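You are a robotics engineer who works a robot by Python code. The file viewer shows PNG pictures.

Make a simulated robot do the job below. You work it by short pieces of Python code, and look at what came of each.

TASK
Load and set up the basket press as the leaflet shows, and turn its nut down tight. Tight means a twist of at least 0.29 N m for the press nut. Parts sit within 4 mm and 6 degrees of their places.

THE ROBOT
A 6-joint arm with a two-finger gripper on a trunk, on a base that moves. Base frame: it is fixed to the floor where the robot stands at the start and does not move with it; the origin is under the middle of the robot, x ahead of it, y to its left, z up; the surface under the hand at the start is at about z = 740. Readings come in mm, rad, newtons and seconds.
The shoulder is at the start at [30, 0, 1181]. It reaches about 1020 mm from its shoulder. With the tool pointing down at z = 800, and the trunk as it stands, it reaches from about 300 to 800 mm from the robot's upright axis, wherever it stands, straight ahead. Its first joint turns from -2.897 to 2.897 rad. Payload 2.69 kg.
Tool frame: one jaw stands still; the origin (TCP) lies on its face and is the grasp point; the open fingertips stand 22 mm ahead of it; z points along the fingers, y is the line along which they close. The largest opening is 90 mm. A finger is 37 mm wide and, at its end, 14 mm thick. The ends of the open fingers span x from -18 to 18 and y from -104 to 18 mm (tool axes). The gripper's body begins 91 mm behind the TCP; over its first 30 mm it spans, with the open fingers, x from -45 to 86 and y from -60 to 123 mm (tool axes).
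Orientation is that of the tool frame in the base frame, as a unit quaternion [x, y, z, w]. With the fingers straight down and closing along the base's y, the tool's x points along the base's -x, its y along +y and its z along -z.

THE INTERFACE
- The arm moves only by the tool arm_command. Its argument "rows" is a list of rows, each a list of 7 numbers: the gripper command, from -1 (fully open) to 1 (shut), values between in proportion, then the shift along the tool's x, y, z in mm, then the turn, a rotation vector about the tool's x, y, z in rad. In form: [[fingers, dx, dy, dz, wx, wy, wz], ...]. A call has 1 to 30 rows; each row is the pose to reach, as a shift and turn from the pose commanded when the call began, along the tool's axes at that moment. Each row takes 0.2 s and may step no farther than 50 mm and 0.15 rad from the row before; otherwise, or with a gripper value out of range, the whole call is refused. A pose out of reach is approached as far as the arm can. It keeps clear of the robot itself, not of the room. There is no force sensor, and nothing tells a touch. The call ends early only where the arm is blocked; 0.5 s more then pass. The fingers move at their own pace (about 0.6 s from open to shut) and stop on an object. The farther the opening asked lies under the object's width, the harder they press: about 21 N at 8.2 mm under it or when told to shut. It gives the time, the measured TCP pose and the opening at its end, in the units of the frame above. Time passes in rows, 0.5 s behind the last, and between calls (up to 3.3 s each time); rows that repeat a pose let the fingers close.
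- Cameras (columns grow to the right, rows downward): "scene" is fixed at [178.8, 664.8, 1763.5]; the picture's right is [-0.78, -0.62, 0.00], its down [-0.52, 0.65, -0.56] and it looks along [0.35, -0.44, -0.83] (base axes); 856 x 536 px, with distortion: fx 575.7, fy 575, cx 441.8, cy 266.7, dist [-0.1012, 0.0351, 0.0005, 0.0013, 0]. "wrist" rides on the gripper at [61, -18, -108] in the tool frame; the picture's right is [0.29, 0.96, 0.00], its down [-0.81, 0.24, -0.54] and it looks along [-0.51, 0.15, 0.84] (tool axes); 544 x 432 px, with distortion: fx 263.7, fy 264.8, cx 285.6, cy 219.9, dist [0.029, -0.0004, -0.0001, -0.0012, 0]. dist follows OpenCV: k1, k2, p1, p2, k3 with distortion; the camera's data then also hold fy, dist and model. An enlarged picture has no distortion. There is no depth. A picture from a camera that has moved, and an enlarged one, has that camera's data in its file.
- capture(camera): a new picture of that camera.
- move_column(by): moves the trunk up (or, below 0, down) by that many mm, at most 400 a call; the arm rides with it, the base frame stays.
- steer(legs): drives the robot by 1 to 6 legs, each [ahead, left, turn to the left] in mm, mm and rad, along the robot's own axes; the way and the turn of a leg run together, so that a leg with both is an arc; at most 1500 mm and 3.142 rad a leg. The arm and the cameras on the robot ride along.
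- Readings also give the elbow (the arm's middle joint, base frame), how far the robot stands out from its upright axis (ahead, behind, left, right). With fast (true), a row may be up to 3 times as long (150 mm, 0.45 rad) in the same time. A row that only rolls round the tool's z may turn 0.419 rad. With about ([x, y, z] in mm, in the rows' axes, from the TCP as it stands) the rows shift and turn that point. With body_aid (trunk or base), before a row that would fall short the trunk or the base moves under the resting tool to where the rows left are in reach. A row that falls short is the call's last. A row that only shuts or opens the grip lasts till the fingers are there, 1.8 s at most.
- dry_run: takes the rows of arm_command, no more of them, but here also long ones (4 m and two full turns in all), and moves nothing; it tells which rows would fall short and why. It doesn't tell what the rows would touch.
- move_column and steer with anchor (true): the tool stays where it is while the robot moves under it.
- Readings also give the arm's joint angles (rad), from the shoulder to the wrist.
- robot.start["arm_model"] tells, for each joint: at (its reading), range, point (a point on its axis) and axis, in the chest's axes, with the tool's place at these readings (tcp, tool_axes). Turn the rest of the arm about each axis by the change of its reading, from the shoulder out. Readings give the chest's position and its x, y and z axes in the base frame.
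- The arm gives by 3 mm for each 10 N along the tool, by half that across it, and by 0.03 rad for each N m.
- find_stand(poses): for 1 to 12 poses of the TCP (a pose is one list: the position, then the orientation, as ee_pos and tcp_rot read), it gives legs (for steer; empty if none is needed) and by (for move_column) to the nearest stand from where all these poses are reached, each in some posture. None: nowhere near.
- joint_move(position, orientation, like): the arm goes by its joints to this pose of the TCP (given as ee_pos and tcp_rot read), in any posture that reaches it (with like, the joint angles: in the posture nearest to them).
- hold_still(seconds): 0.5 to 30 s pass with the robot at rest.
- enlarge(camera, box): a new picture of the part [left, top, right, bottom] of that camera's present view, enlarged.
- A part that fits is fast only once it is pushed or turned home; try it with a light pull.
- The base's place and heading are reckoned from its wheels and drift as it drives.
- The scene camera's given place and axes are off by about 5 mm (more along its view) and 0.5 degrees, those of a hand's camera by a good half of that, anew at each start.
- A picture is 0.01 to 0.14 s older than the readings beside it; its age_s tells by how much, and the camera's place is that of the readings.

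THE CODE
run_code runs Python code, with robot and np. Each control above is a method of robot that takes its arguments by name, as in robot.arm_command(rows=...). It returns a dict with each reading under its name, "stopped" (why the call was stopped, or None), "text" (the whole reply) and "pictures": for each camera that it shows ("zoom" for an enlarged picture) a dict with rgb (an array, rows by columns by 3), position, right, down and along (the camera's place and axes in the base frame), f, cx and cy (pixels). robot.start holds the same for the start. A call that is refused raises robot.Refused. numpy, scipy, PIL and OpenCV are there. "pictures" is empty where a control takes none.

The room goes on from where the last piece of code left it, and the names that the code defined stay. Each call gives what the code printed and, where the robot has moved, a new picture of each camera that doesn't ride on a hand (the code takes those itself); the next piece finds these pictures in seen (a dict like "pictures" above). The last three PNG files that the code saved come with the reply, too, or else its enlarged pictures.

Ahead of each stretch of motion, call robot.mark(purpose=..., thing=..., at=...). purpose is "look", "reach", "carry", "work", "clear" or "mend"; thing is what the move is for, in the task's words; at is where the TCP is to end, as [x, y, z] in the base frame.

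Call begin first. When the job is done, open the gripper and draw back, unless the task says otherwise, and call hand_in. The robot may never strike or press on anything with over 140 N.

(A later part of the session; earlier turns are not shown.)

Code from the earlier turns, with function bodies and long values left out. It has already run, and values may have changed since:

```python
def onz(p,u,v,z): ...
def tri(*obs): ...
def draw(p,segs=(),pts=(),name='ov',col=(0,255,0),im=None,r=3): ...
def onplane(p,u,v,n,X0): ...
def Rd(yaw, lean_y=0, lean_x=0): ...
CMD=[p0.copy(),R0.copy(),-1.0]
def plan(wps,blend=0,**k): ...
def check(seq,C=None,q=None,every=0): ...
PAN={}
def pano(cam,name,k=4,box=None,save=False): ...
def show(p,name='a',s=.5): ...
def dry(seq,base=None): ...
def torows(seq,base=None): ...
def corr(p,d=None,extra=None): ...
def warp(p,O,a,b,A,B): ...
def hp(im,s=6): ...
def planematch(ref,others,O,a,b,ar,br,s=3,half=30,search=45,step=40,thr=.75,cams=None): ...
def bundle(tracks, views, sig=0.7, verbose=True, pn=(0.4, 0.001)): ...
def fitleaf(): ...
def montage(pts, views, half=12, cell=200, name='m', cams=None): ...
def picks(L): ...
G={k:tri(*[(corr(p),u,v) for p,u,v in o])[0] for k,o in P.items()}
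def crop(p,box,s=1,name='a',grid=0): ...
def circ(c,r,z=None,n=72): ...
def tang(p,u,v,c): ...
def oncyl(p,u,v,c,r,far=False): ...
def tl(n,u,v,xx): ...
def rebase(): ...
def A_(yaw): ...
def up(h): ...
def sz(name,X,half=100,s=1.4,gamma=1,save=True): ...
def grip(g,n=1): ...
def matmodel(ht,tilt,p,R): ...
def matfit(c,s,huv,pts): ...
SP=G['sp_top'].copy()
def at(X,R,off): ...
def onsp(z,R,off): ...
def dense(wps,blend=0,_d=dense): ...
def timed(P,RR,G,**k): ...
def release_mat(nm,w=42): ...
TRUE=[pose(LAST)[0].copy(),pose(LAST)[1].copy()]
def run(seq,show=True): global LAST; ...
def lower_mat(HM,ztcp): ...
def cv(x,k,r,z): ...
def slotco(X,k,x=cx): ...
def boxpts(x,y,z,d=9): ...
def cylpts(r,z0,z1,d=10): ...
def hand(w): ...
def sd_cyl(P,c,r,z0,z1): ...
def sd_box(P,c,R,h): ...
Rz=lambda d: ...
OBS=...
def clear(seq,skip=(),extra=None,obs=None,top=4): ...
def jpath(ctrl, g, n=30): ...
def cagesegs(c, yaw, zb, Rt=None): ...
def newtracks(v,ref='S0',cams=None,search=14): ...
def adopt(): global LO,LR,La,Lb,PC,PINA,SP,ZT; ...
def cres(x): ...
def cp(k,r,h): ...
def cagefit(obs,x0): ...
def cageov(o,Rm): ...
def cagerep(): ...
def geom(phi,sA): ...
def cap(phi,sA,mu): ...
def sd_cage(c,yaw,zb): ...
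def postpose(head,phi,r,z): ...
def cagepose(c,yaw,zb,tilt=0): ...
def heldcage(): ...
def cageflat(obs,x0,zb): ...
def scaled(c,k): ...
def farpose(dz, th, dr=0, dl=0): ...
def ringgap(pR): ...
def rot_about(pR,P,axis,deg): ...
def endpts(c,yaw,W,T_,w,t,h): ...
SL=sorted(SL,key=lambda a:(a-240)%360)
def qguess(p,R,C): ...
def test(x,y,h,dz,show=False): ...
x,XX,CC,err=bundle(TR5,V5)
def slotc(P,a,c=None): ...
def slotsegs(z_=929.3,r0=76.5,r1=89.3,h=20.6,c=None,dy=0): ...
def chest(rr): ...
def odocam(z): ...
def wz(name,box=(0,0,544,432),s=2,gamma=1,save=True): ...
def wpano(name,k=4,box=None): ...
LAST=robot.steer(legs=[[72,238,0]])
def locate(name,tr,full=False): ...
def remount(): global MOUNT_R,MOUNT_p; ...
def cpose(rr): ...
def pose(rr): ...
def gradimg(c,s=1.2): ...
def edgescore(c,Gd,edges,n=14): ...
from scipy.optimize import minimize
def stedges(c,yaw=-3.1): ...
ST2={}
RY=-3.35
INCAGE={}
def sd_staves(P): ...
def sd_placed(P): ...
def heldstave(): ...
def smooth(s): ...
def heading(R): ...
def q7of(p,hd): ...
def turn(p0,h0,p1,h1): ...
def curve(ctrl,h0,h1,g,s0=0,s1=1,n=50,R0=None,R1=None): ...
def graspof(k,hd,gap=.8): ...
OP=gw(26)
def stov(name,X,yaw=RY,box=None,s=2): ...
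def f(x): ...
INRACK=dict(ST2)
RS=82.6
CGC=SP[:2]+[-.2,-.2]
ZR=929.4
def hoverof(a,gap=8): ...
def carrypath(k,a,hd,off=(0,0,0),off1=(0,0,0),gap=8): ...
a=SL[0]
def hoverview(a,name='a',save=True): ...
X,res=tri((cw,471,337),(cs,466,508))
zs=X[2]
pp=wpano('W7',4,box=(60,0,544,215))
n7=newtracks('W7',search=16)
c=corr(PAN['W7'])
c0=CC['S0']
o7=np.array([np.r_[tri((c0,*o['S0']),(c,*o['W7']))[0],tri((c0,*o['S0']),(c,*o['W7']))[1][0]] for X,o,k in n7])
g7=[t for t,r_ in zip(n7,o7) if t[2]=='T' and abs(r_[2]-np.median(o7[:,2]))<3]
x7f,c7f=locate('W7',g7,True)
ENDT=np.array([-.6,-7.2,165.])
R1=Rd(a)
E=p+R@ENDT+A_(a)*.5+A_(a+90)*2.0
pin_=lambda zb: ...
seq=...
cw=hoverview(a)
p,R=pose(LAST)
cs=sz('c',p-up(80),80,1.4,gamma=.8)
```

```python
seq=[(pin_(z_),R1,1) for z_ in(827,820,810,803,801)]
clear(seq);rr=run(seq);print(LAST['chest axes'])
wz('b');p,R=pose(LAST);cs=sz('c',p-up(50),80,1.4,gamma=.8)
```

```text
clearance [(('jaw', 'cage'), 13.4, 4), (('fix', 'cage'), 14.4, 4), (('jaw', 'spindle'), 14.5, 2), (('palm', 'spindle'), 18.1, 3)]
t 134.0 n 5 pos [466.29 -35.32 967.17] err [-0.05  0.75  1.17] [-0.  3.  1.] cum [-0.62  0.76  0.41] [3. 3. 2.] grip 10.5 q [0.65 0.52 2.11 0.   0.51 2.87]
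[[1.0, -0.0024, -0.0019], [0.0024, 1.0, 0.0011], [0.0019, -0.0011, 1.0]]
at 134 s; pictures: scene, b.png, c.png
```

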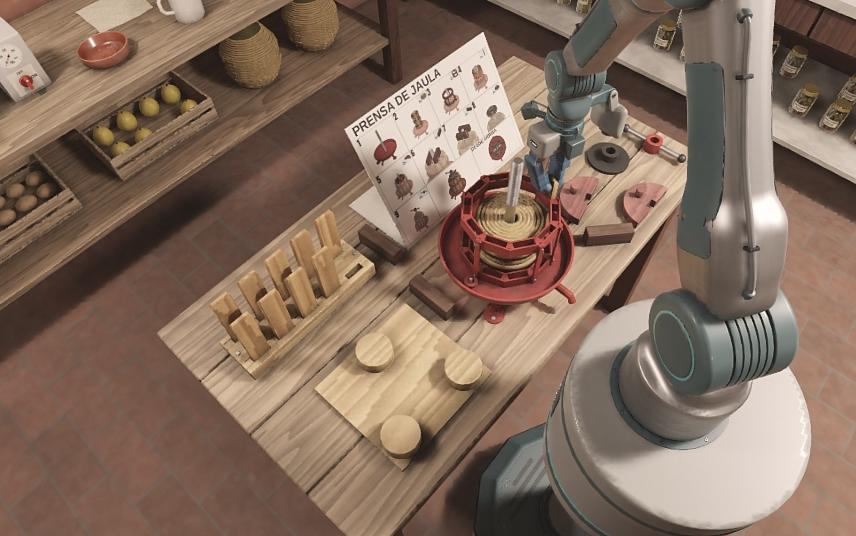

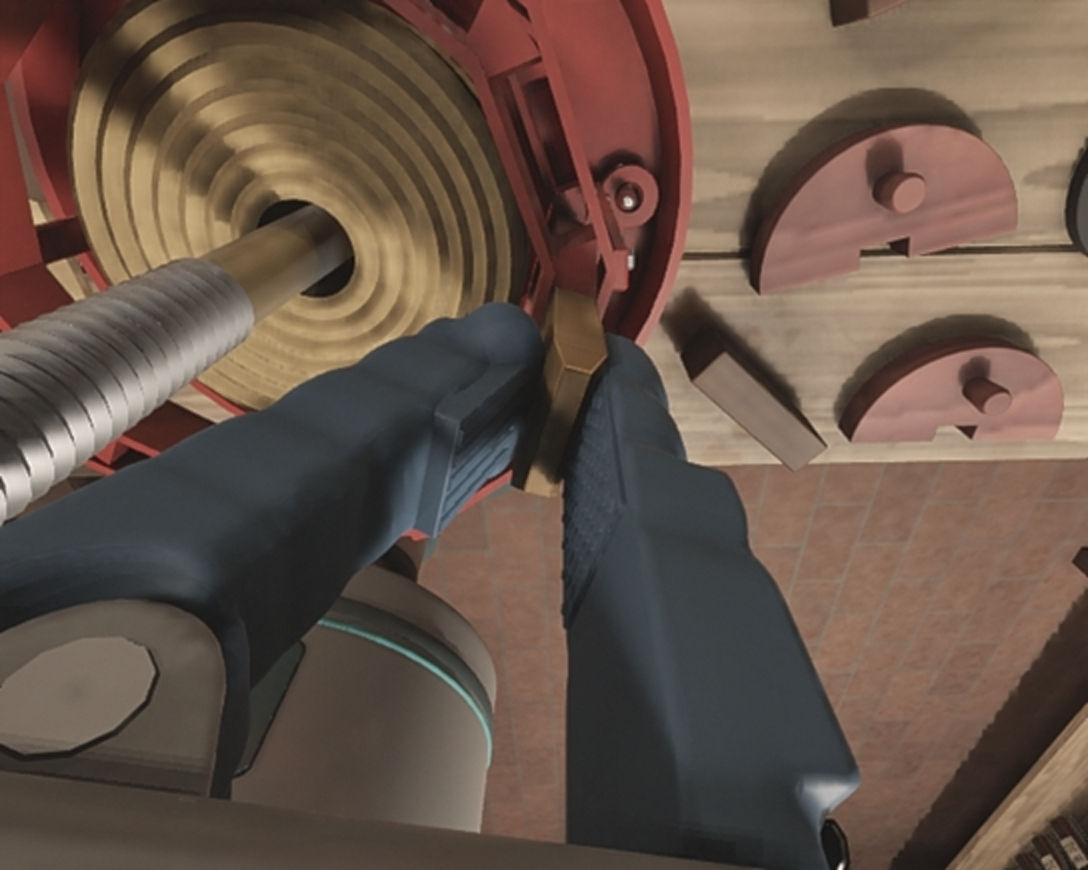

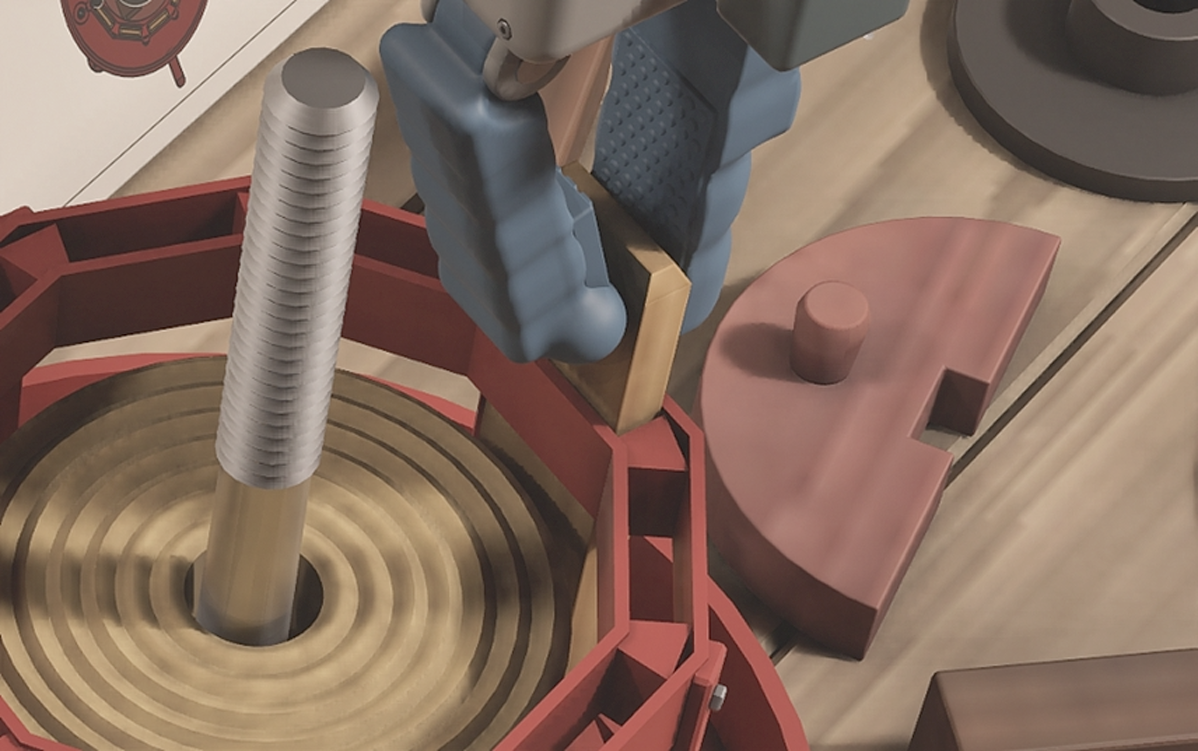

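```python
INCAGE[a]=1;SLEN=169.3;GD=4.5
def unbase():
    CMD[0]=TRUE[0].copy();CMD[1]=TRUE[1].copy()
unbase()
def backpath(a,k,hd,off=(0,0,0),off2=(0,0,0)):
    p0=CMD[0];g=graspof(k,hd,.6);pre=g+up(34)+A_(hd)*2.5;p1=p0+up(36)+A_(a)*3
    c1=p1+up(110)+np.array(off);c2=pre+up(70)+(p0-pre)*[.15,.15,0]+np.array(off2)
    return [(p0+up(6)+A_(a)*2,Rd(a),OP),(p1,Rd(a),OP)]+curve([p1,c1,c2,pre+up(30),pre],a,hd,OP,.05,.9)+[(g+up(14)+A_(hd)*1.2,Rd(hd),OP),(g,Rd(hd),OP)]
def mid(wps,n0=4,n1=6):return wps[n0:len(wps)-n1:2]
for off in[(0,0,0),(60,-40,0),(110,-60,-20),(60,-40,60),(120,-80,-60)]:
    wps=backpath(a,'F2',RY,off,(0,-30,0));seq=plan(wps,vend=10,dslow=10);print(off,len(seq),max(s[0][2] for s in seq).round());clear(mid(wps),top=3)
```

```text
(0, 0, 0) 20 1049.0
clearance [(('jaw', 'spindle'), -7.9, 3), (('fix', 'spindle'), 5.7, 5), (('fix', 'staves'), 20.3, 21)]
(60, -40, 0) 20 1049.0
clearance [(('jaw', 'spindle'), 8.4, 2), (('fix', 'staves'), 20.3, 21), (('jaw', 'staves'), 22.9, 21)]
(110, -60, -20) 20 1040.0
clearance [(('fix', 'staves'), 20.2, 21), (('jaw', 'spindle'), 22.1, 1), (('jaw', 'staves'), 22.7, 21)]
(60, -40, 60) 20 1074.0
clearance [(('jaw', 'spindle'), 7.7, 3), (('fix', 'staves'), 20.5, 21), (('jaw', 'staves'), 23.1, 21)]
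(120, -80, -60) 20 1023.0
clearance [(('fix', 'staves'), 20.1, 21), (('fix', 'placed'), 20.5, 0), (('jaw', 'placed'), 20.9, 0)]
at 134 s; pictures: none, as the robot has not moved
```

```python
def letgo(thing='stave',g=None):
    robot.mark(purpose='clear',thing=thing,at=list(CMD[0]));return run([(CMD[0],CMD[1],OP if g is None else g)])
def fetch(a,k,hd,off,off2=(0,0,0),go=True):
    wps=backpath(a,k,hd,off,off2);seq=plan(wps,vend=10,dslow=10);seq+=[(seq[-1][0],seq[-1][1],1)]
    check(seq);clear(wps[1:-3:2],top=5)
    if not go:return
    letgo();robot.mark(purpose='reach',thing='stave',at=list(seq[-1][0]));rr=run(seq)
    p,R=pose(rr);print('stave top in tool',R.T@(ST2[k]-p));del INRACK[k];HELD['top']=R.T@(ST2[k]-p);HELD['ax']=R.T@[0,0,-1.];return rr
HELD={}
rr=fetch(a,'F2',RY,(120,-75,-50),(0,-30,0))
wz('a');cs=sz('b',np.r_[SP[:2],900],110,1.4,gamma=.8)
```

```text
n 21 ik err 0.0000 max dq [0.07 0.07 0.12 0.   0.09 0.09] qmin [-0.16  0.46  1.44 -0.    0.54  1.75] qmax [ 0.65  0.94  2.1  -0.    0.83  2.87] end [-0.16  0.94  1.44 -0.    0.76  1.79]
clearance [(('fix', 'placed'), 11.2, 0), (('jaw', 'placed'), 11.8, 0), (('fix', 'staves'), 12.7, 24), (('jaw', 'staves'), 15.3, 24), (('jaw', 'spindle'), 21.0, 0)]
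t 134.6 n 1 pos [468.04 -37.03 966.23] err [ 1.13 -0.95 -0.52] [-2. -1.  4.] cum [ 1.13 -0.95 -0.52] [-2. -1.  4.] grip 26.2 q [ 0.64  0.52  2.11 -0.01  0.5   2.87]
t 140.6 n 21 pos [729.61 335.78 904.72] err [-2.21  0.1   0.02] [-2. -1. -1.] cum [-2.21  0.1   0.02] [-2. -1. -1.] grip 10.7 q [-0.15  0.93  1.47  0.    0.74  1.78]
stave top in tool [ 0.02 -4.39 -4.49]
at 141 s; pictures: scene, a.png, b.png
```

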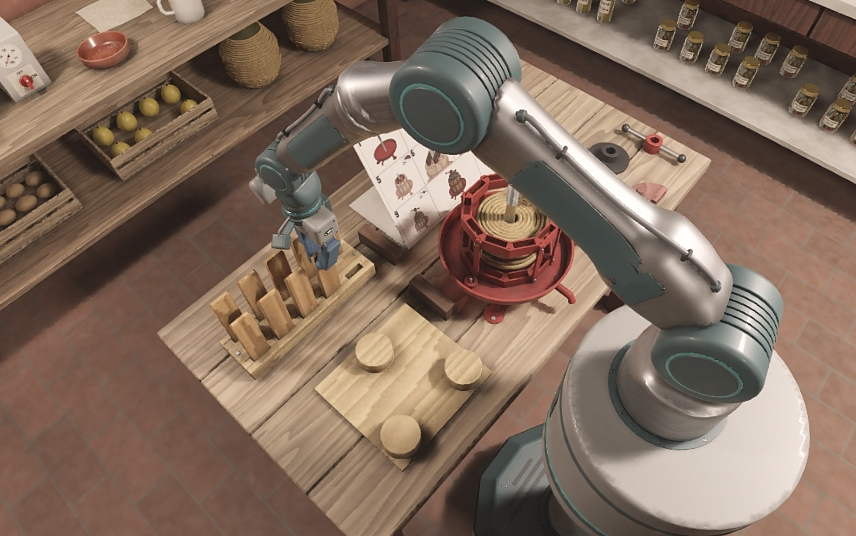

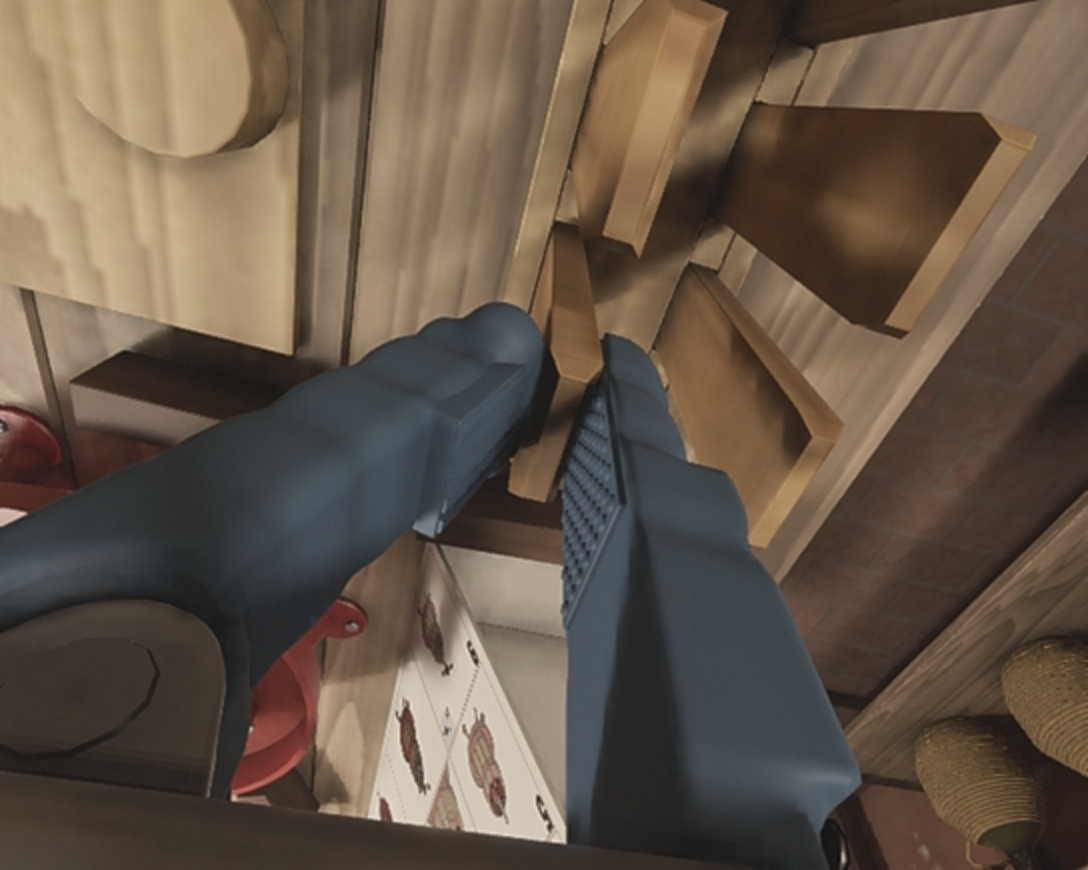

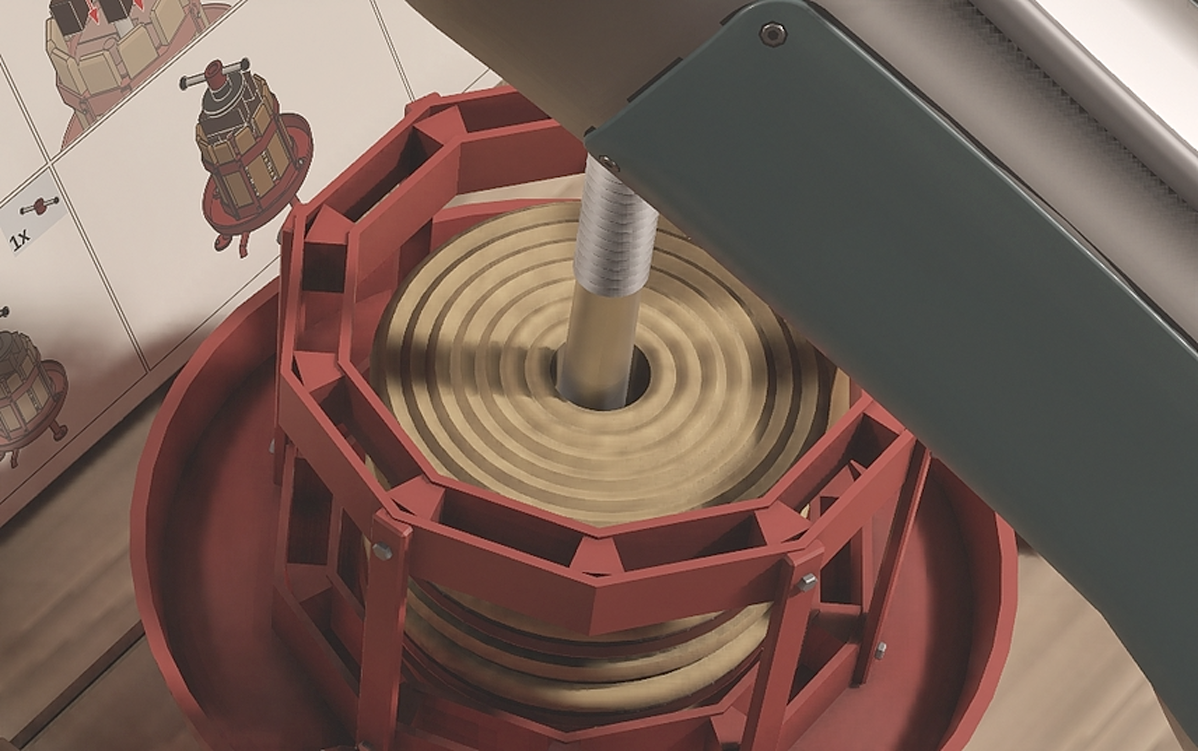

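```python
COFF=np.array([1.3,-1.0,0])   # cage as the hand sees it, less the map
ENDT=np.array([0,-6.8,SLEN-GD])
def hoverof(a,gap=8):return np.r_[CGC,ZR+gap]+COFF+A_(a)*RS-Rd(a)@ENDT
def fit2(c,Gd,fn,rng=3.5):
    g=np.arange(-rng,rng+.01,.35);b=max((edgescore(c,Gd,fn(i,j)),i,j) for i in g for j in g)
    o=minimize(lambda x:-edgescore(c,Gd,fn(*x)),b[1:],method='Nelder-Mead',options=dict(initial_simplex=np.array([[0,0],[.2,0],[0,.2]])+b[1:],xatol=.03));return o.x
def hovercheck(a,name='a'):
    cw=hoverview(a,save=False);p,R=pose(LAST);Gd=gradimg(cw,2)
    zs=HELD['top'][2]+SLEN-5
    def stv(dx,dy):
        P=lambda x,y,z:p+R@np.array([x+dx*(z/zs),y-.8+dy*(z/zs),z])
        return [(P(20,-12,zs),P(20,0,zs))]*3+[(P(20,0,zs),P(20,0,zs-70)),(P(20,-12,zs),P(-12,-12,zs))]
    def slt(dr,dt):
        P=lambda r,t,b=0:np.r_[CGC,ZR]+COFF+A_(a)*dr+A_(a+90)*dt+A_(a+b)*r+A_(a+b+90)*t
        return [(P(76.2,20.6),P(89,20.6))]*2+[(P(76.2,-20.6,36),P(89,-20.6,36)),(P(92.4,30),P(92.4,8)),(P(73.2,24),P(73.2,0)),(P(92.4,-30,36),P(92.4,-14,36)),(P(73.2,-24,36),P(73.2,-10,36)),(P(76.2,-24,36),P(76.2,-10,36)),(P(89,-24,36),P(89,-12,36))]
    s=fit2(cw,Gd,stv,3);t=fit2(cw,Gd,slt,2.5)
    im=draw(cw,[np.array(e) for e in stv(*s)],name=None,col=(255,255,0));draw(cw,[np.array(e) for e in slt(*t)],name=name,im=im)
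    HELD['end']=np.array([s[0],s[1]-6.8,zs+5]);HELD['slot']=np.r_[CGC,ZR]+COFF+A_(a)*(RS+t[0])+A_(a+90)*t[1]
    d=HELD['slot']-(p+R@HELD['end']);print('end in tool',HELD['end'],'slot off',t,'need r,t,z',np.round([d@A_(a),d@A_(a+90),d[2]],2));return cw
def bring(a,hd,off,off1=(0,0,0),go=True):
    wps=carrypath(None,a,hd,off,off1);seq=plan(wps,vstart=16,dstart=25);check(seq);clear(wps[2:-2:2],extra=heldstave(),top=5)
    if not go:return
    robot.mark(purpose='carry',thing='stave',at=list(hoverof(a)-up(136)));run(seq);return hovercheck(a)
a=SL[1]
cw=bring(a,RY,(20,-25,22))
```

```text
n 16 ik err 0.0000 max dq [0.09 0.08 0.06 0.   0.05 0.08] qmin [-0.15  0.36  1.46  0.    0.76  1.78] qmax [0.59 0.92 1.88 0.   0.97 2.35] end [0.59 0.37 1.88 0.   0.89 2.3 ]
clearance [(('held', 'placed'), 12.6, 23), (('held', 'cage'), 13.7, 23), (('held', 'staves'), 24.9, 0), (('held', 'rack'), 30.2, 0), (('held', 'spindle'), 43.3, 16)]
t 145.0 n 16 pos [ 520.02  -38.31 1103.91] err [-1.17 -0.16  1.71] [-1.  4.  1.] cum [-1.17 -0.16  1.71] [-1.  4.  1.] grip 10.7 q [ 0.58  0.36  1.88 -0.    0.9   2.3 ]
end in tool [ -1.34  -7.09 164.81] slot off [-0.66 -0.71] need r,t,z [-0.21  2.41 -9.71]
at 145 s; pictures: scene, a.png
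```

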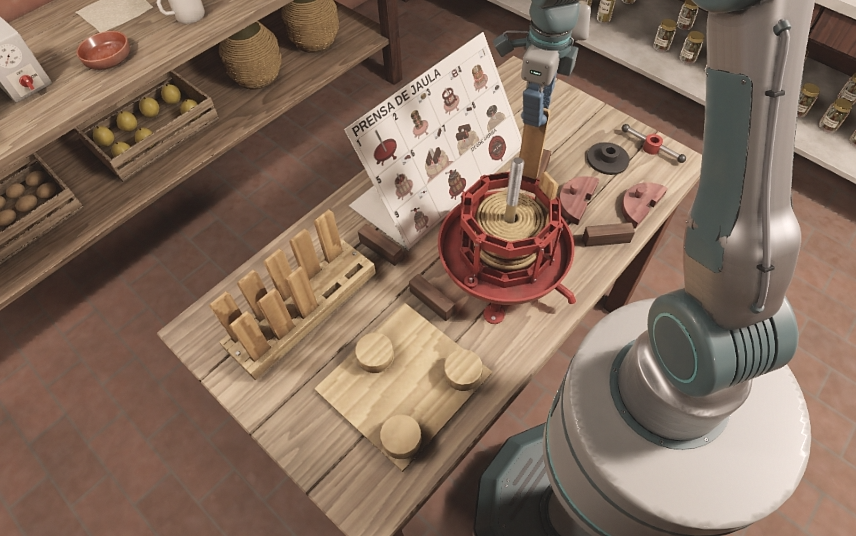

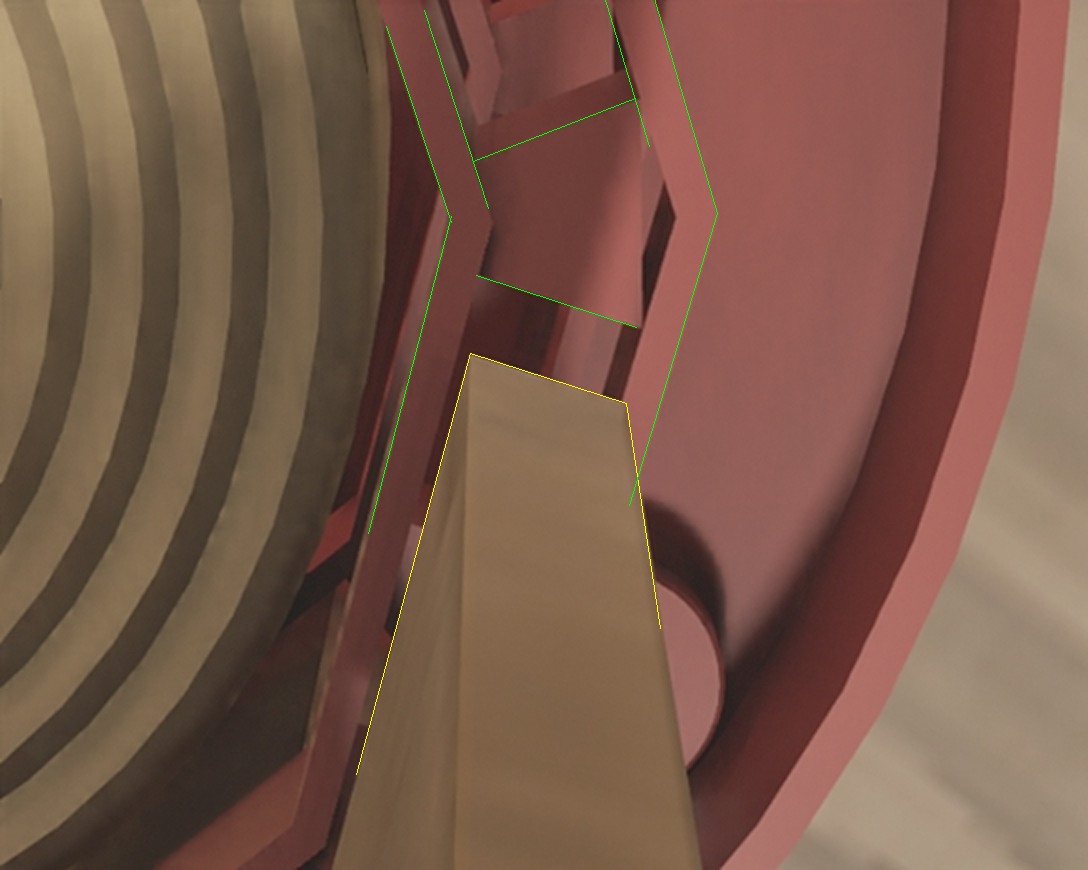

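```python
def insert(a,extra=(0,0)):
    p,R=pose(LAST);R1=Rd(a);need=HELD['slot']-(p+R@HELD['end'])
    A=HELD['slot']-R1@HELD['end'];B=CMD[0]+need;T_=.5*(A+B)+A_(a)*extra[0]+A_(a+90)*extra[1]
    # at depth the fingers, not the end, must stand over the slot
    Tt=T_+R1@np.array([HELD['end'][0]-HELD['top'][0],(HELD['end'][1]+6.4),0])*.5
    seq=[]
    for zb in(932.5,925,914,895,871,848,834,826,818,809,803,800.8):
        f=np.clip((925-zb)/100,0,1);P=T_*(1-f)+Tt*f;seq.append((np.r_[P[:2],zb+HELD['end'][2]],R1,1))
    rr=run(seq);INCAGE[a]=1;p,R=pose(rr)
    cw=wz('b',(200,90,350,260),1.6,gamma=.8,save=False);top=np.r_[CGC,801.5+SLEN]+COFF+A_(a)*RS
    draw(cw,[endpts(top,a,40,11.9,34,5.9,5)[i] for i in([0,1,2,3,0],[4,5,6,7,4])],name='b');return rr
rr=insert(a)
```

```text
t 147.7 n 12 pos [523.26 -35.94 965.41] err [ 1.42  1.37 -0.2 ] [-3.  2.  2.] cum [ 1.42  1.37 -0.2 ] [-3.  2.  2.] grip 10.7 q [ 0.58  0.59  1.96 -0.    0.58  2.31]
at 148 s; pictures: scene, b.png
```

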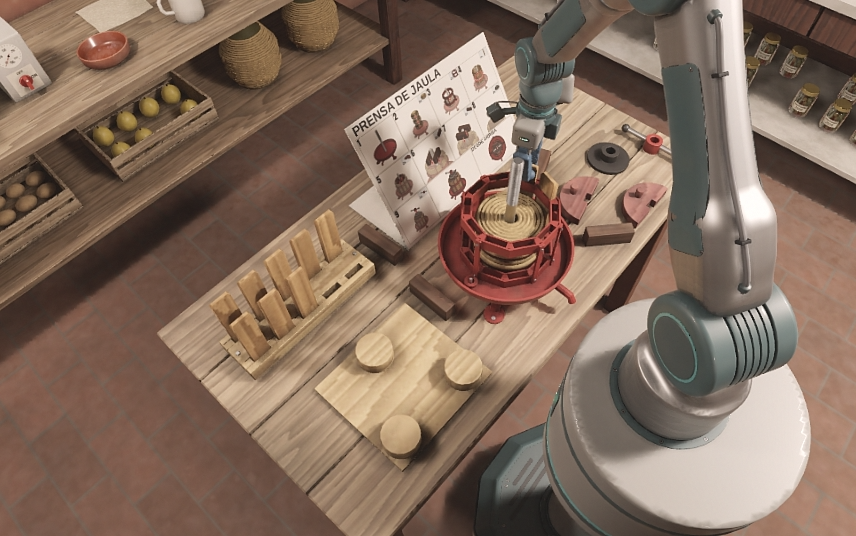

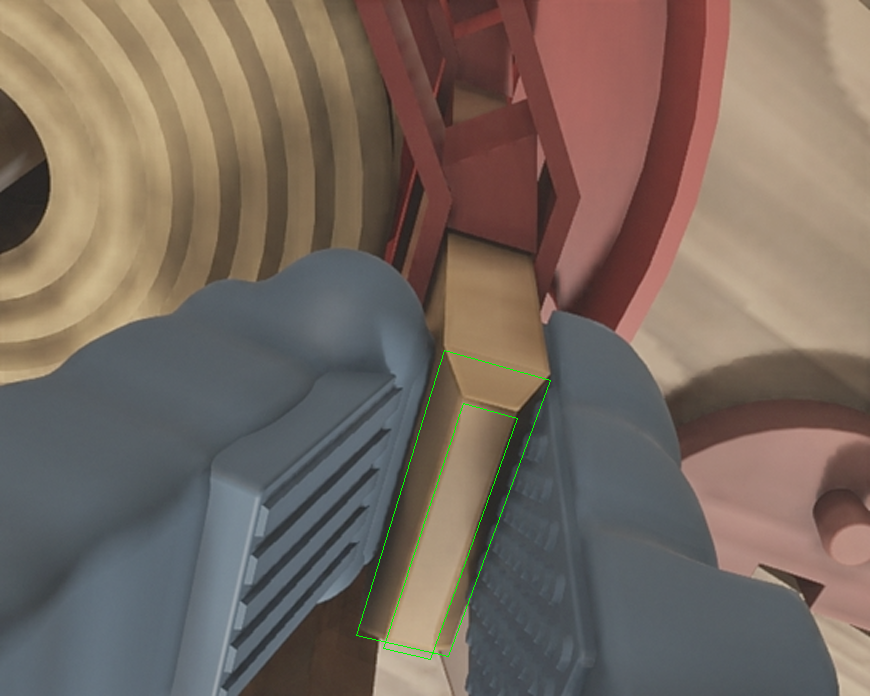

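```python
fetch(a,'F3',RY,(90,-20,-50),(-10,-30,0),go=False)
rr=fetch(a,'F3',RY,(90,-20,-50),(-10,-30,0))
assert 9<rr['grip_width']<12.5 and not rr['stopped']
a=SL[2];cw=bring(a,RY,(5,-10,22))
```

```text
n 18 ik err 0.0000 max dq [0.08 0.07 0.09 0.   0.07 0.07] qmin [-0.25  0.54  1.37 -0.    0.61  1.83] qmax [ 0.58  0.97  1.95 -0.    0.86  2.33] end [-0.25  0.97  1.37 -0.    0.79  1.88]
clearance [(('fix', 'placed'), 9.9, 0), (('jaw', 'placed'), 11.4, 0), (('fix', 'staves'), 12.7, 24), (('jaw', 'staves'), 15.3, 24), (('jaw', 'spindle'), 20.2, 0)]
n 18 ik err 0.0000 max dq [0.08 0.07 0.09 0.   0.07 0.07] qmin [-0.25  0.54  1.37 -0.    0.61  1.83] qmax [ 0.58  0.97  1.95 -0.    0.86  2.33] end [-0.25  0.97  1.37 -0.    0.79  1.88]
clearance [(('fix', 'placed'), 9.9, 0), (('jaw', 'placed'), 11.4, 0), (('fix', 'staves'), 12.7, 24), (('jaw', 'staves'), 15.3, 24), (('jaw', 'spindle'), 20.2, 0)]
t 148.4 n 1 pos [522.75 -36.12 965.53] err [ 0.91  1.2  -0.08] [-2.  3.  1.] cum [ 0.91  1.2  -0.08] [-2.  3.  1.] grip 25.9 q [ 0.58  0.59  1.96 -0.    0.59  2.31]
t 153.3 n 18 pos [736.37 396.96 903.5 ] err [ 1.   -0.61 -1.2 ] [6. 2. 1.] cum [ 1.   -0.61 -1.2 ] [6. 2. 1.] grip 10.6 q [-0.24  0.96  1.39  0.01  0.79  1.87]
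stave top in tool [ 0.59 -7.65 -5.68]
n 16 ik err 0.0000 max dq [0.08 0.08 0.06 0.01 0.04 0.05] qmin [-0.25  0.39  1.39  0.    0.8   1.76] qmax [0.49 0.95 1.8  0.   0.99 1.91] end [0.49 0.42 1.8  0.   0.92 1.76]
clearance [(('held', 'placed'), 10.9, 23), (('held', 'cage'), 13.7, 23), (('held', 'staves'), 24.9, 0), (('held', 'rack'), 30.2, 0), (('held', 'mats'), 43.3, 23)]
t 157.7 n 16 pos [ 568.88   -8.93 1100.86] err [ 1.22 -0.66 -1.34] [-1.  4.  5.] cum [ 1.22 -0.66 -1.34] [-1.  4.  5.] grip 10.6 q [ 0.49  0.42  1.79 -0.    0.93  1.77]
end in tool [ -1.53  -7.23 163.62] slot off [-1.02  0.89] need r,t,z [-1.65  2.73 -7.86]
at 158 s; pictures: scene, a.png
```

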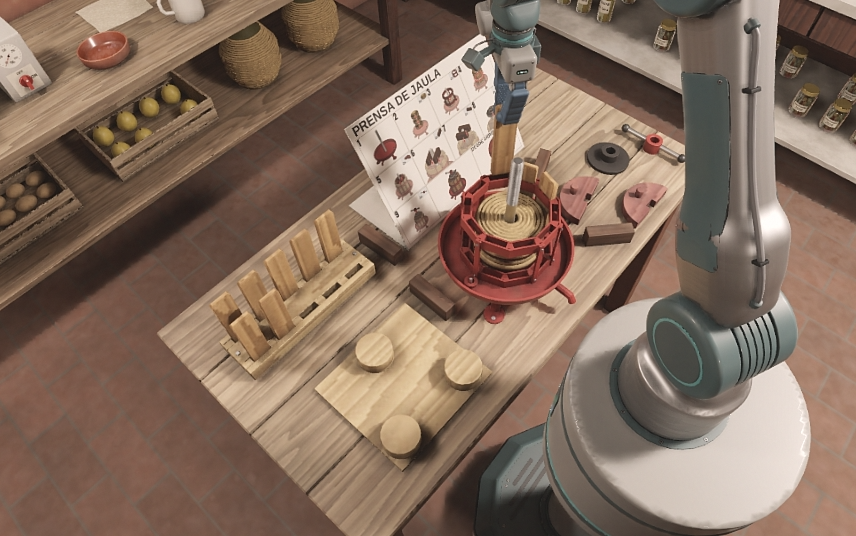

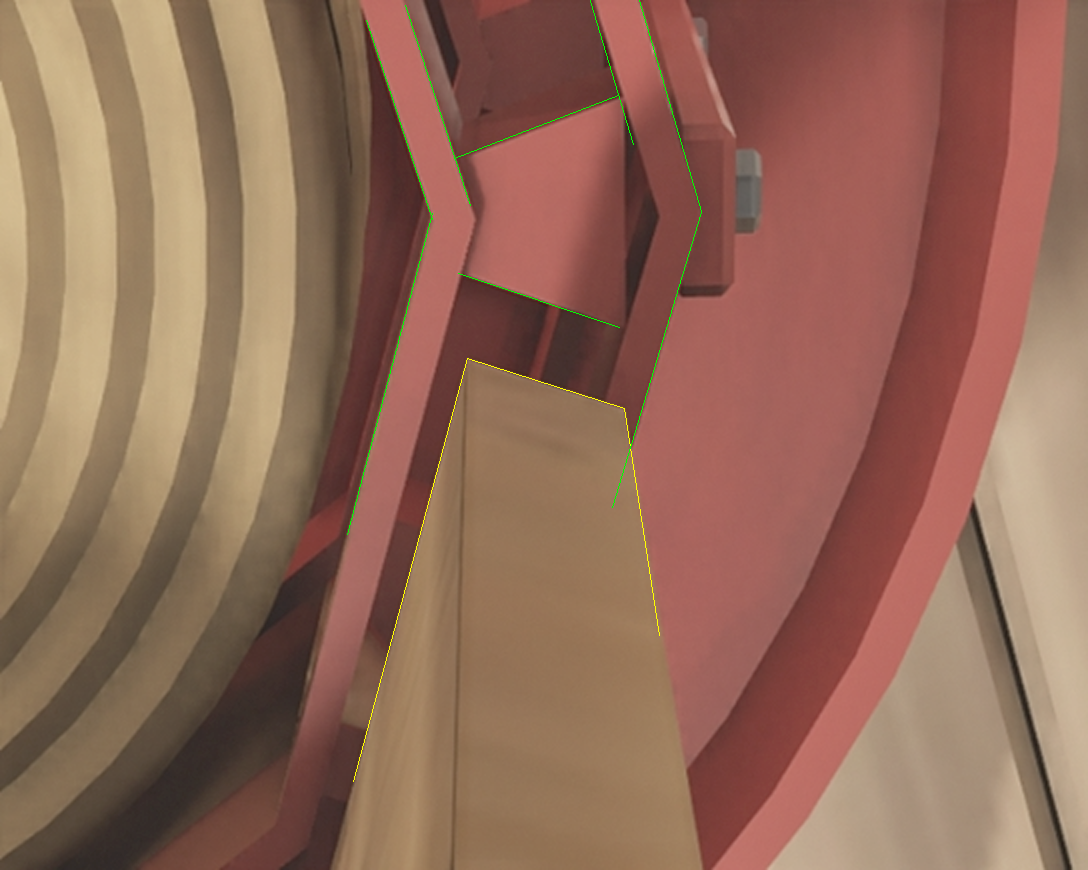

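```python
rr=insert(a);ENDT=np.array([-1.2,-7.1,SLEN-GD])
```

```text
t 160.4 n 12 pos [568.25  -6.61 965.45] err [ 0.82 -0.5   1.03] [ 1. -4.  1.] cum [ 0.82 -0.5   1.03] [ 1. -4.  1.] grip 10.6 q [0.48 0.63 1.89 0.01 0.62 1.76]
at 160 s; pictures: scene, b.png
```

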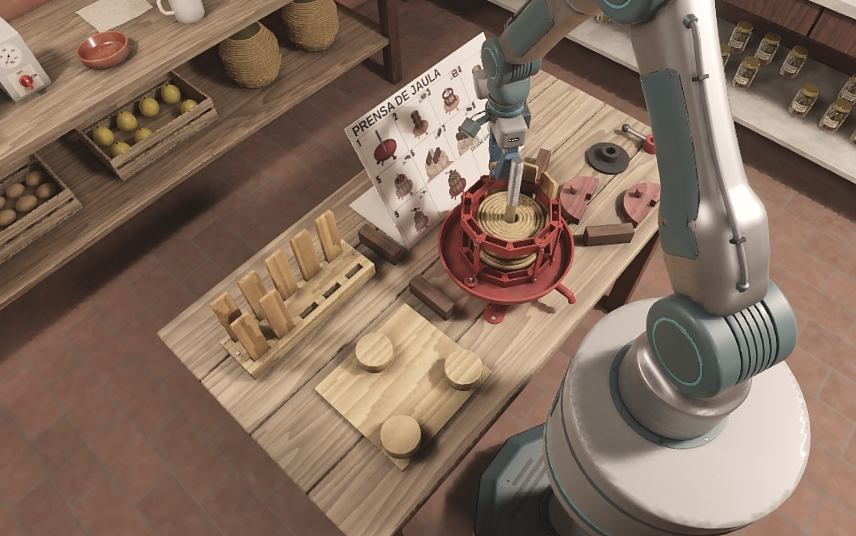

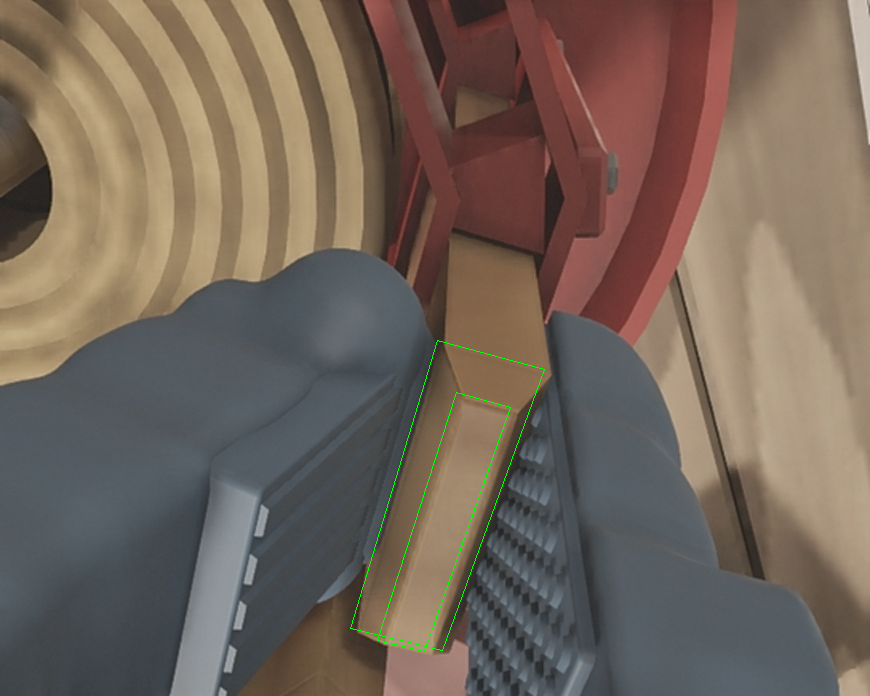

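```python
def clear(seq,skip=(),extra=None,obs=None,top=4,w=None):
    res={}
    for i,(p,R,g) in enumerate(seq):
        H=hand(w if w is not None else (1-g)*45 if g<.95 else LAST['grip_width'] if CMD[2]>.95 else 15)
        if extra is not None:H['held']=extra
        for k,Pt in H.items():
            Pw=Pt@R.T+p
            for o,f in {**OBS,**(obs or {})}.items():
                if (k,o) in skip or o in skip or k in skip:continue
                d=f(Pw).min()
                if d<res.get((k,o),(1e9,))[0]:res[k,o]=(d,i)
    L=sorted(res.items(),key=lambda t:t[1][0])
    if top:print('clearance',[(k,round(float(v[0]),1),v[1]) for k,v in L[:top]])
    return L[0][1][0]
def fetch(a,k,hd,off,off2=(0,0,0),go=True):
    wps=backpath(a,k,hd,off,off2);seq=plan(wps,vend=10,dslow=10);seq+=[(seq[-1][0],seq[-1][1],1)]
    check(seq);m=clear(wps[1:-3:2],top=5)
    if not go:return
    assert m>8
    letgo();robot.mark(purpose='reach',thing='stave',at=list(seq[-1][0]));rr=run(seq)
    p,R=pose(rr);print('stave top in tool',R.T@(ST2[k]-p));del INRACK[k];HELD['top']=(R.T@(ST2[k]-p)+[-.8,-6.5,-GD])/2
    assert 9<rr['grip_width']<12.5 and not rr['stopped'];return rr
def bring(a,hd,off,off1=(0,0,0),go=True):
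    wps=carrypath(None,a,hd,off,off1);seq=plan(wps,vstart=16,dstart=25);check(seq);m=clear(wps[2:-2:2],extra=heldstave(),top=5)
    if not go:return
    assert m>8
    robot.mark(purpose='carry',thing='stave',at=list(hoverof(a)-up(136)));run(seq);return hovercheck(a)
rr=fetch(a,'F4',RY,(55,10,-55),(-10,-30,0))
a=SL[3];cw=bring(a,RY,(0,0,22))
```

```text
n 17 ik err 0.0000 max dq [0.08 0.08 0.1  0.01 0.06 0.05] qmin [-0.34  0.57  1.27 -0.    0.65  1.77] qmax [ 0.48  1.02  1.87 -0.    0.91  1.97] end [-0.34  1.02  1.28 -0.    0.85  1.97]
clearance [(('fix', 'placed'), 8.5, 0), (('jaw', 'placed'), 11.1, 0), (('fix', 'staves'), 12.7, 24), (('jaw', 'staves'), 15.2, 24), (('jaw', 'spindle'), 19.2, 0)]
t 161.0 n 1 pos [568.58  -6.59 964.95] err [ 1.15 -0.47  0.54] [ 1. -3.  2.] cum [ 1.15 -0.47  0.54] [ 1. -3.  2.] grip 26.1 q [0.48 0.63 1.89 0.01 0.62 1.76]
t 165.9 n 17 pos [739.51 459.01 905.42] err [ 0.59 -0.41  0.72] [ 1. -1.  3.] cum [ 0.59 -0.41  0.72] [ 1. -1.  3.] grip 10.6 q [-0.33  1.    1.29  0.    0.84  1.96]
stave top in tool [ 0.4  -7.21 -3.79]
n 16 ik err 0.0000 max dq [0.08 0.08 0.07 0.   0.04 0.08] qmin [-0.33  0.38  1.29  0.    0.86  1.24] qmax [0.39 0.99 1.81 0.   0.99 1.96] end [0.39 0.41 1.81 0.   0.92 1.24]
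clearance [(('held', 'placed'), 11.3, 23), (('held', 'cage'), 13.7, 23), (('held', 'staves'), 25.0, 0), (('held', 'rack'), 30.2, 0), (('held', 'mats'), 43.3, 23)]
t 170.2 n 16 pos [ 588.99   46.   1103.39] err [0.93 1.59 1.19] [-4. -2.  2.] cum [0.93 1.59 1.19] [-4. -2.  2.] grip 10.6 q [ 0.38  0.41  1.81 -0.    0.92  1.25]
end in tool [ -0.98  -7.38 165.16] slot off [-0.4   1.35] need r,t,z [-1.4   0.17 -8.82]
at 170 s; pictures: scene, a.png
```

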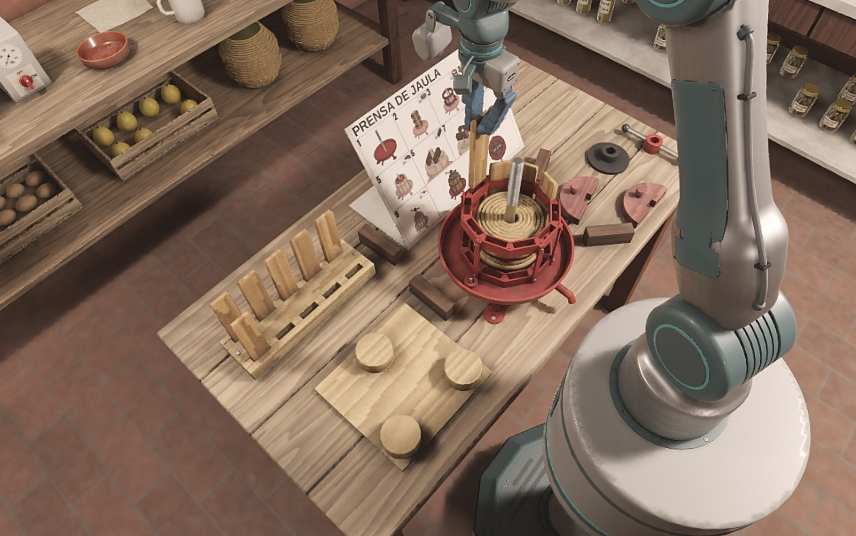

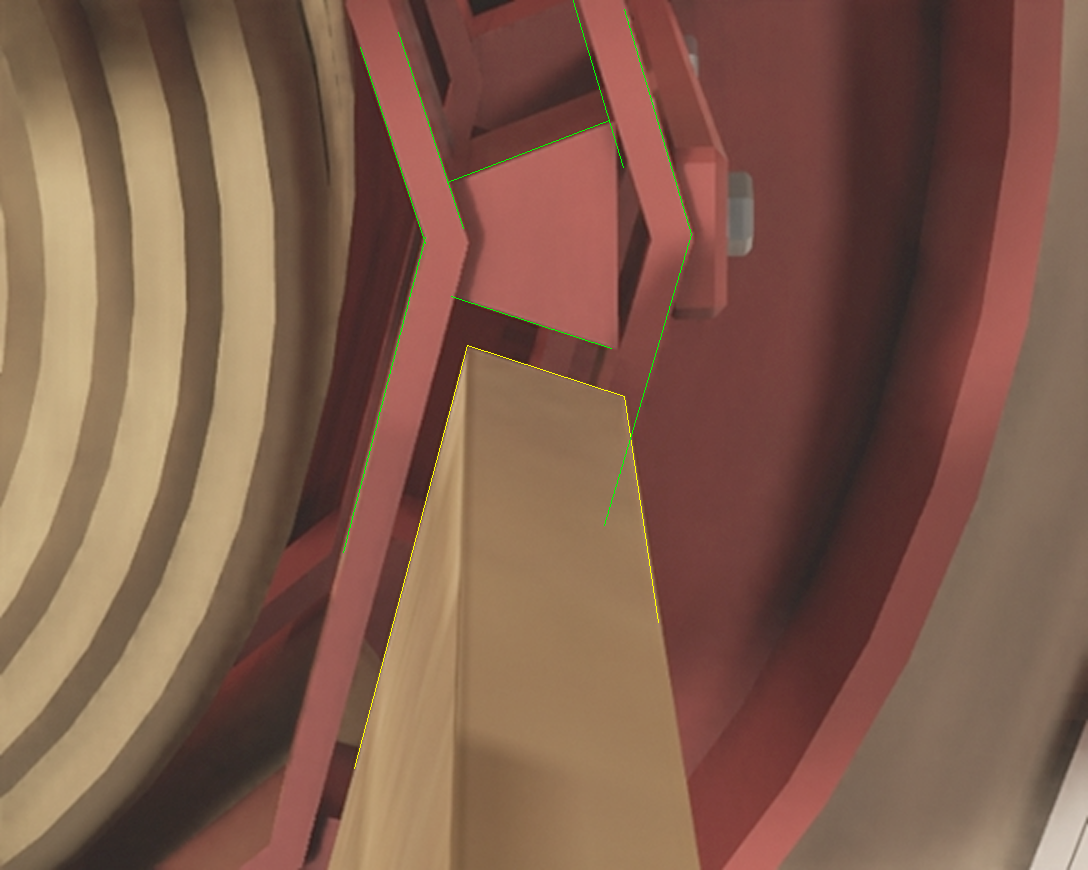

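```python
rr=insert(a);COFF=np.array([.8,-.1,0])
```

```text
t 173.0 n 12 pos [586.38  44.94 965.21] err [-0.45  0.2  -0.75] [-1. -3.  5.] cum [-0.45  0.2  -0.75] [-1. -3.  5.] grip 10.6 q [0.38 0.62 1.9  0.   0.61 1.24]
at 173 s; pictures: scene, b.png
```

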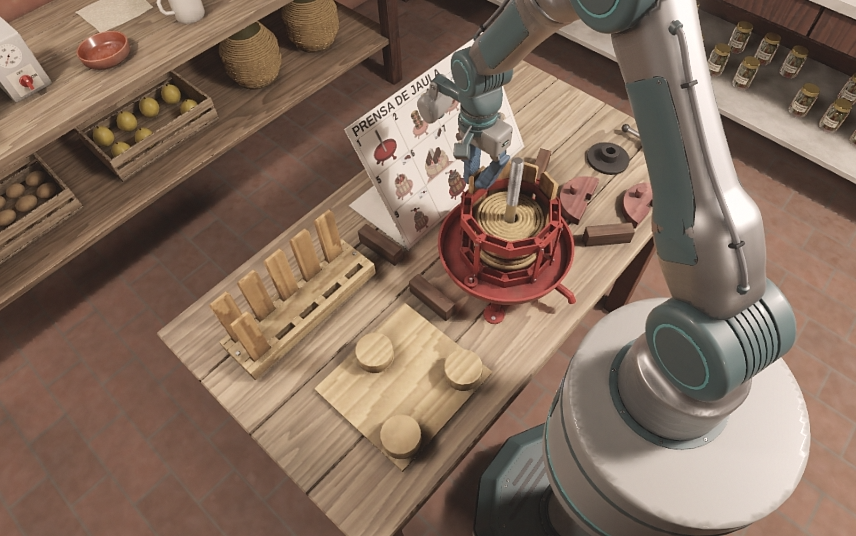

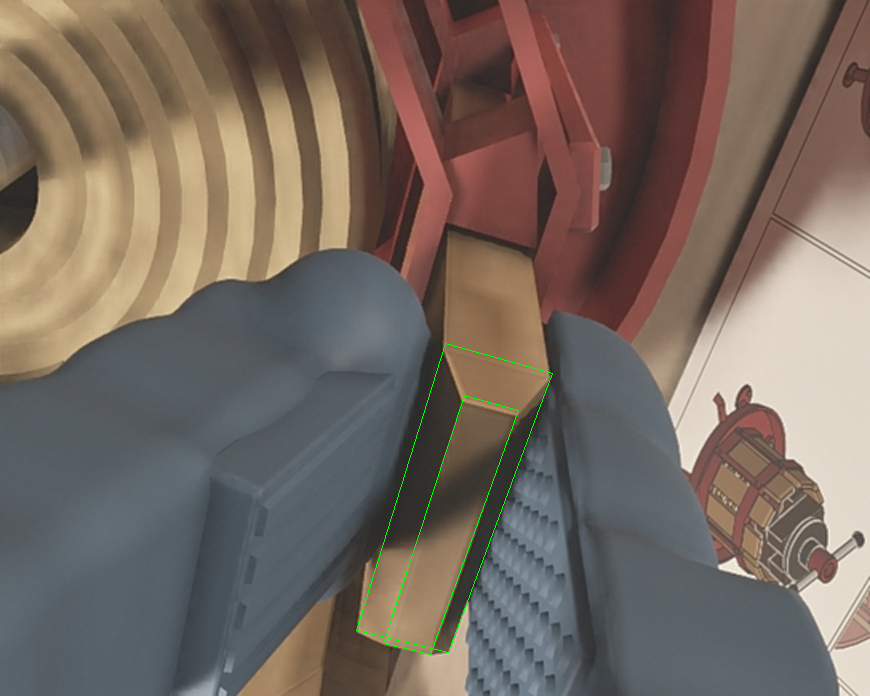

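```python
rr=fetch(a,'F5',RY,(25,30,-60),(-10,-30,0))
a=SL[4];cw=bring(a,RY,(0,0,22))
```

```text
n 17 ik err 0.0001 max dq [0.08 0.09 0.13 0.   0.06 0.09] qmin [-0.42  0.55  1.13 -0.    0.64  1.25] qmax [ 0.38  1.08  1.88 -0.    0.97  2.05] end [-0.42  1.08  1.13 -0.    0.92  2.05]
clearance [(('fix', 'placed'), 10.0, 0), (('jaw', 'placed'), 12.0, 0), (('fix', 'staves'), 12.7, 24), (('jaw', 'staves'), 15.2, 24), (('jaw', 'spindle'), 19.9, 0)]
t 173.8 n 1 pos [586.77  44.58 964.82] err [-0.05 -0.16 -1.14] [ 0. -2.  4.] cum [-0.05 -0.16 -1.14] [ 0. -2.  4.] grip 25.9 q [0.38 0.62 1.9  0.   0.61 1.24]
t 179.1 n 17 pos [743.78 521.8  904.31] err [ 1.26  0.43 -0.39] [-3. -0.  3.] cum [ 1.26  0.43 -0.39] [-3. -0.  3.] grip 10.7 q [-0.41  1.07  1.15 -0.    0.92  2.04]
stave top in tool [-0.49 -7.84 -4.89]
n 16 ik err 0.0000 max dq [0.08 0.09 0.1  0.   0.04 0.15] qmin [-0.42  0.32  1.15  0.    0.88  0.7 ] qmax [0.29 1.06 1.91 0.   1.02 2.04] end [0.29 0.35 1.91 0.   0.88 0.7 ]
clearance [(('held', 'placed'), 11.4, 23), (('held', 'cage'), 13.7, 23), (('held', 'rack'), 30.2, 0), (('held', 'mats'), 43.2, 23), (('held', 'staves'), 48.3, 0)]
t 183.4 n 16 pos [ 572.19   98.91 1100.4 ] err [-0.54  0.18 -1.8 ] [-3.  0.  2.] cum [-0.54  0.18 -1.8 ] [-3.  0.  2.] grip 10.7 q [ 0.29  0.34  1.92 -0.    0.87  0.71]
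end in tool [  0.76  -7.33 164.61] slot off [-0.55 -0.42] need r,t,z [ 0.28 -2.44 -6.4 ]
at 183 s; pictures: scene, a.png
```

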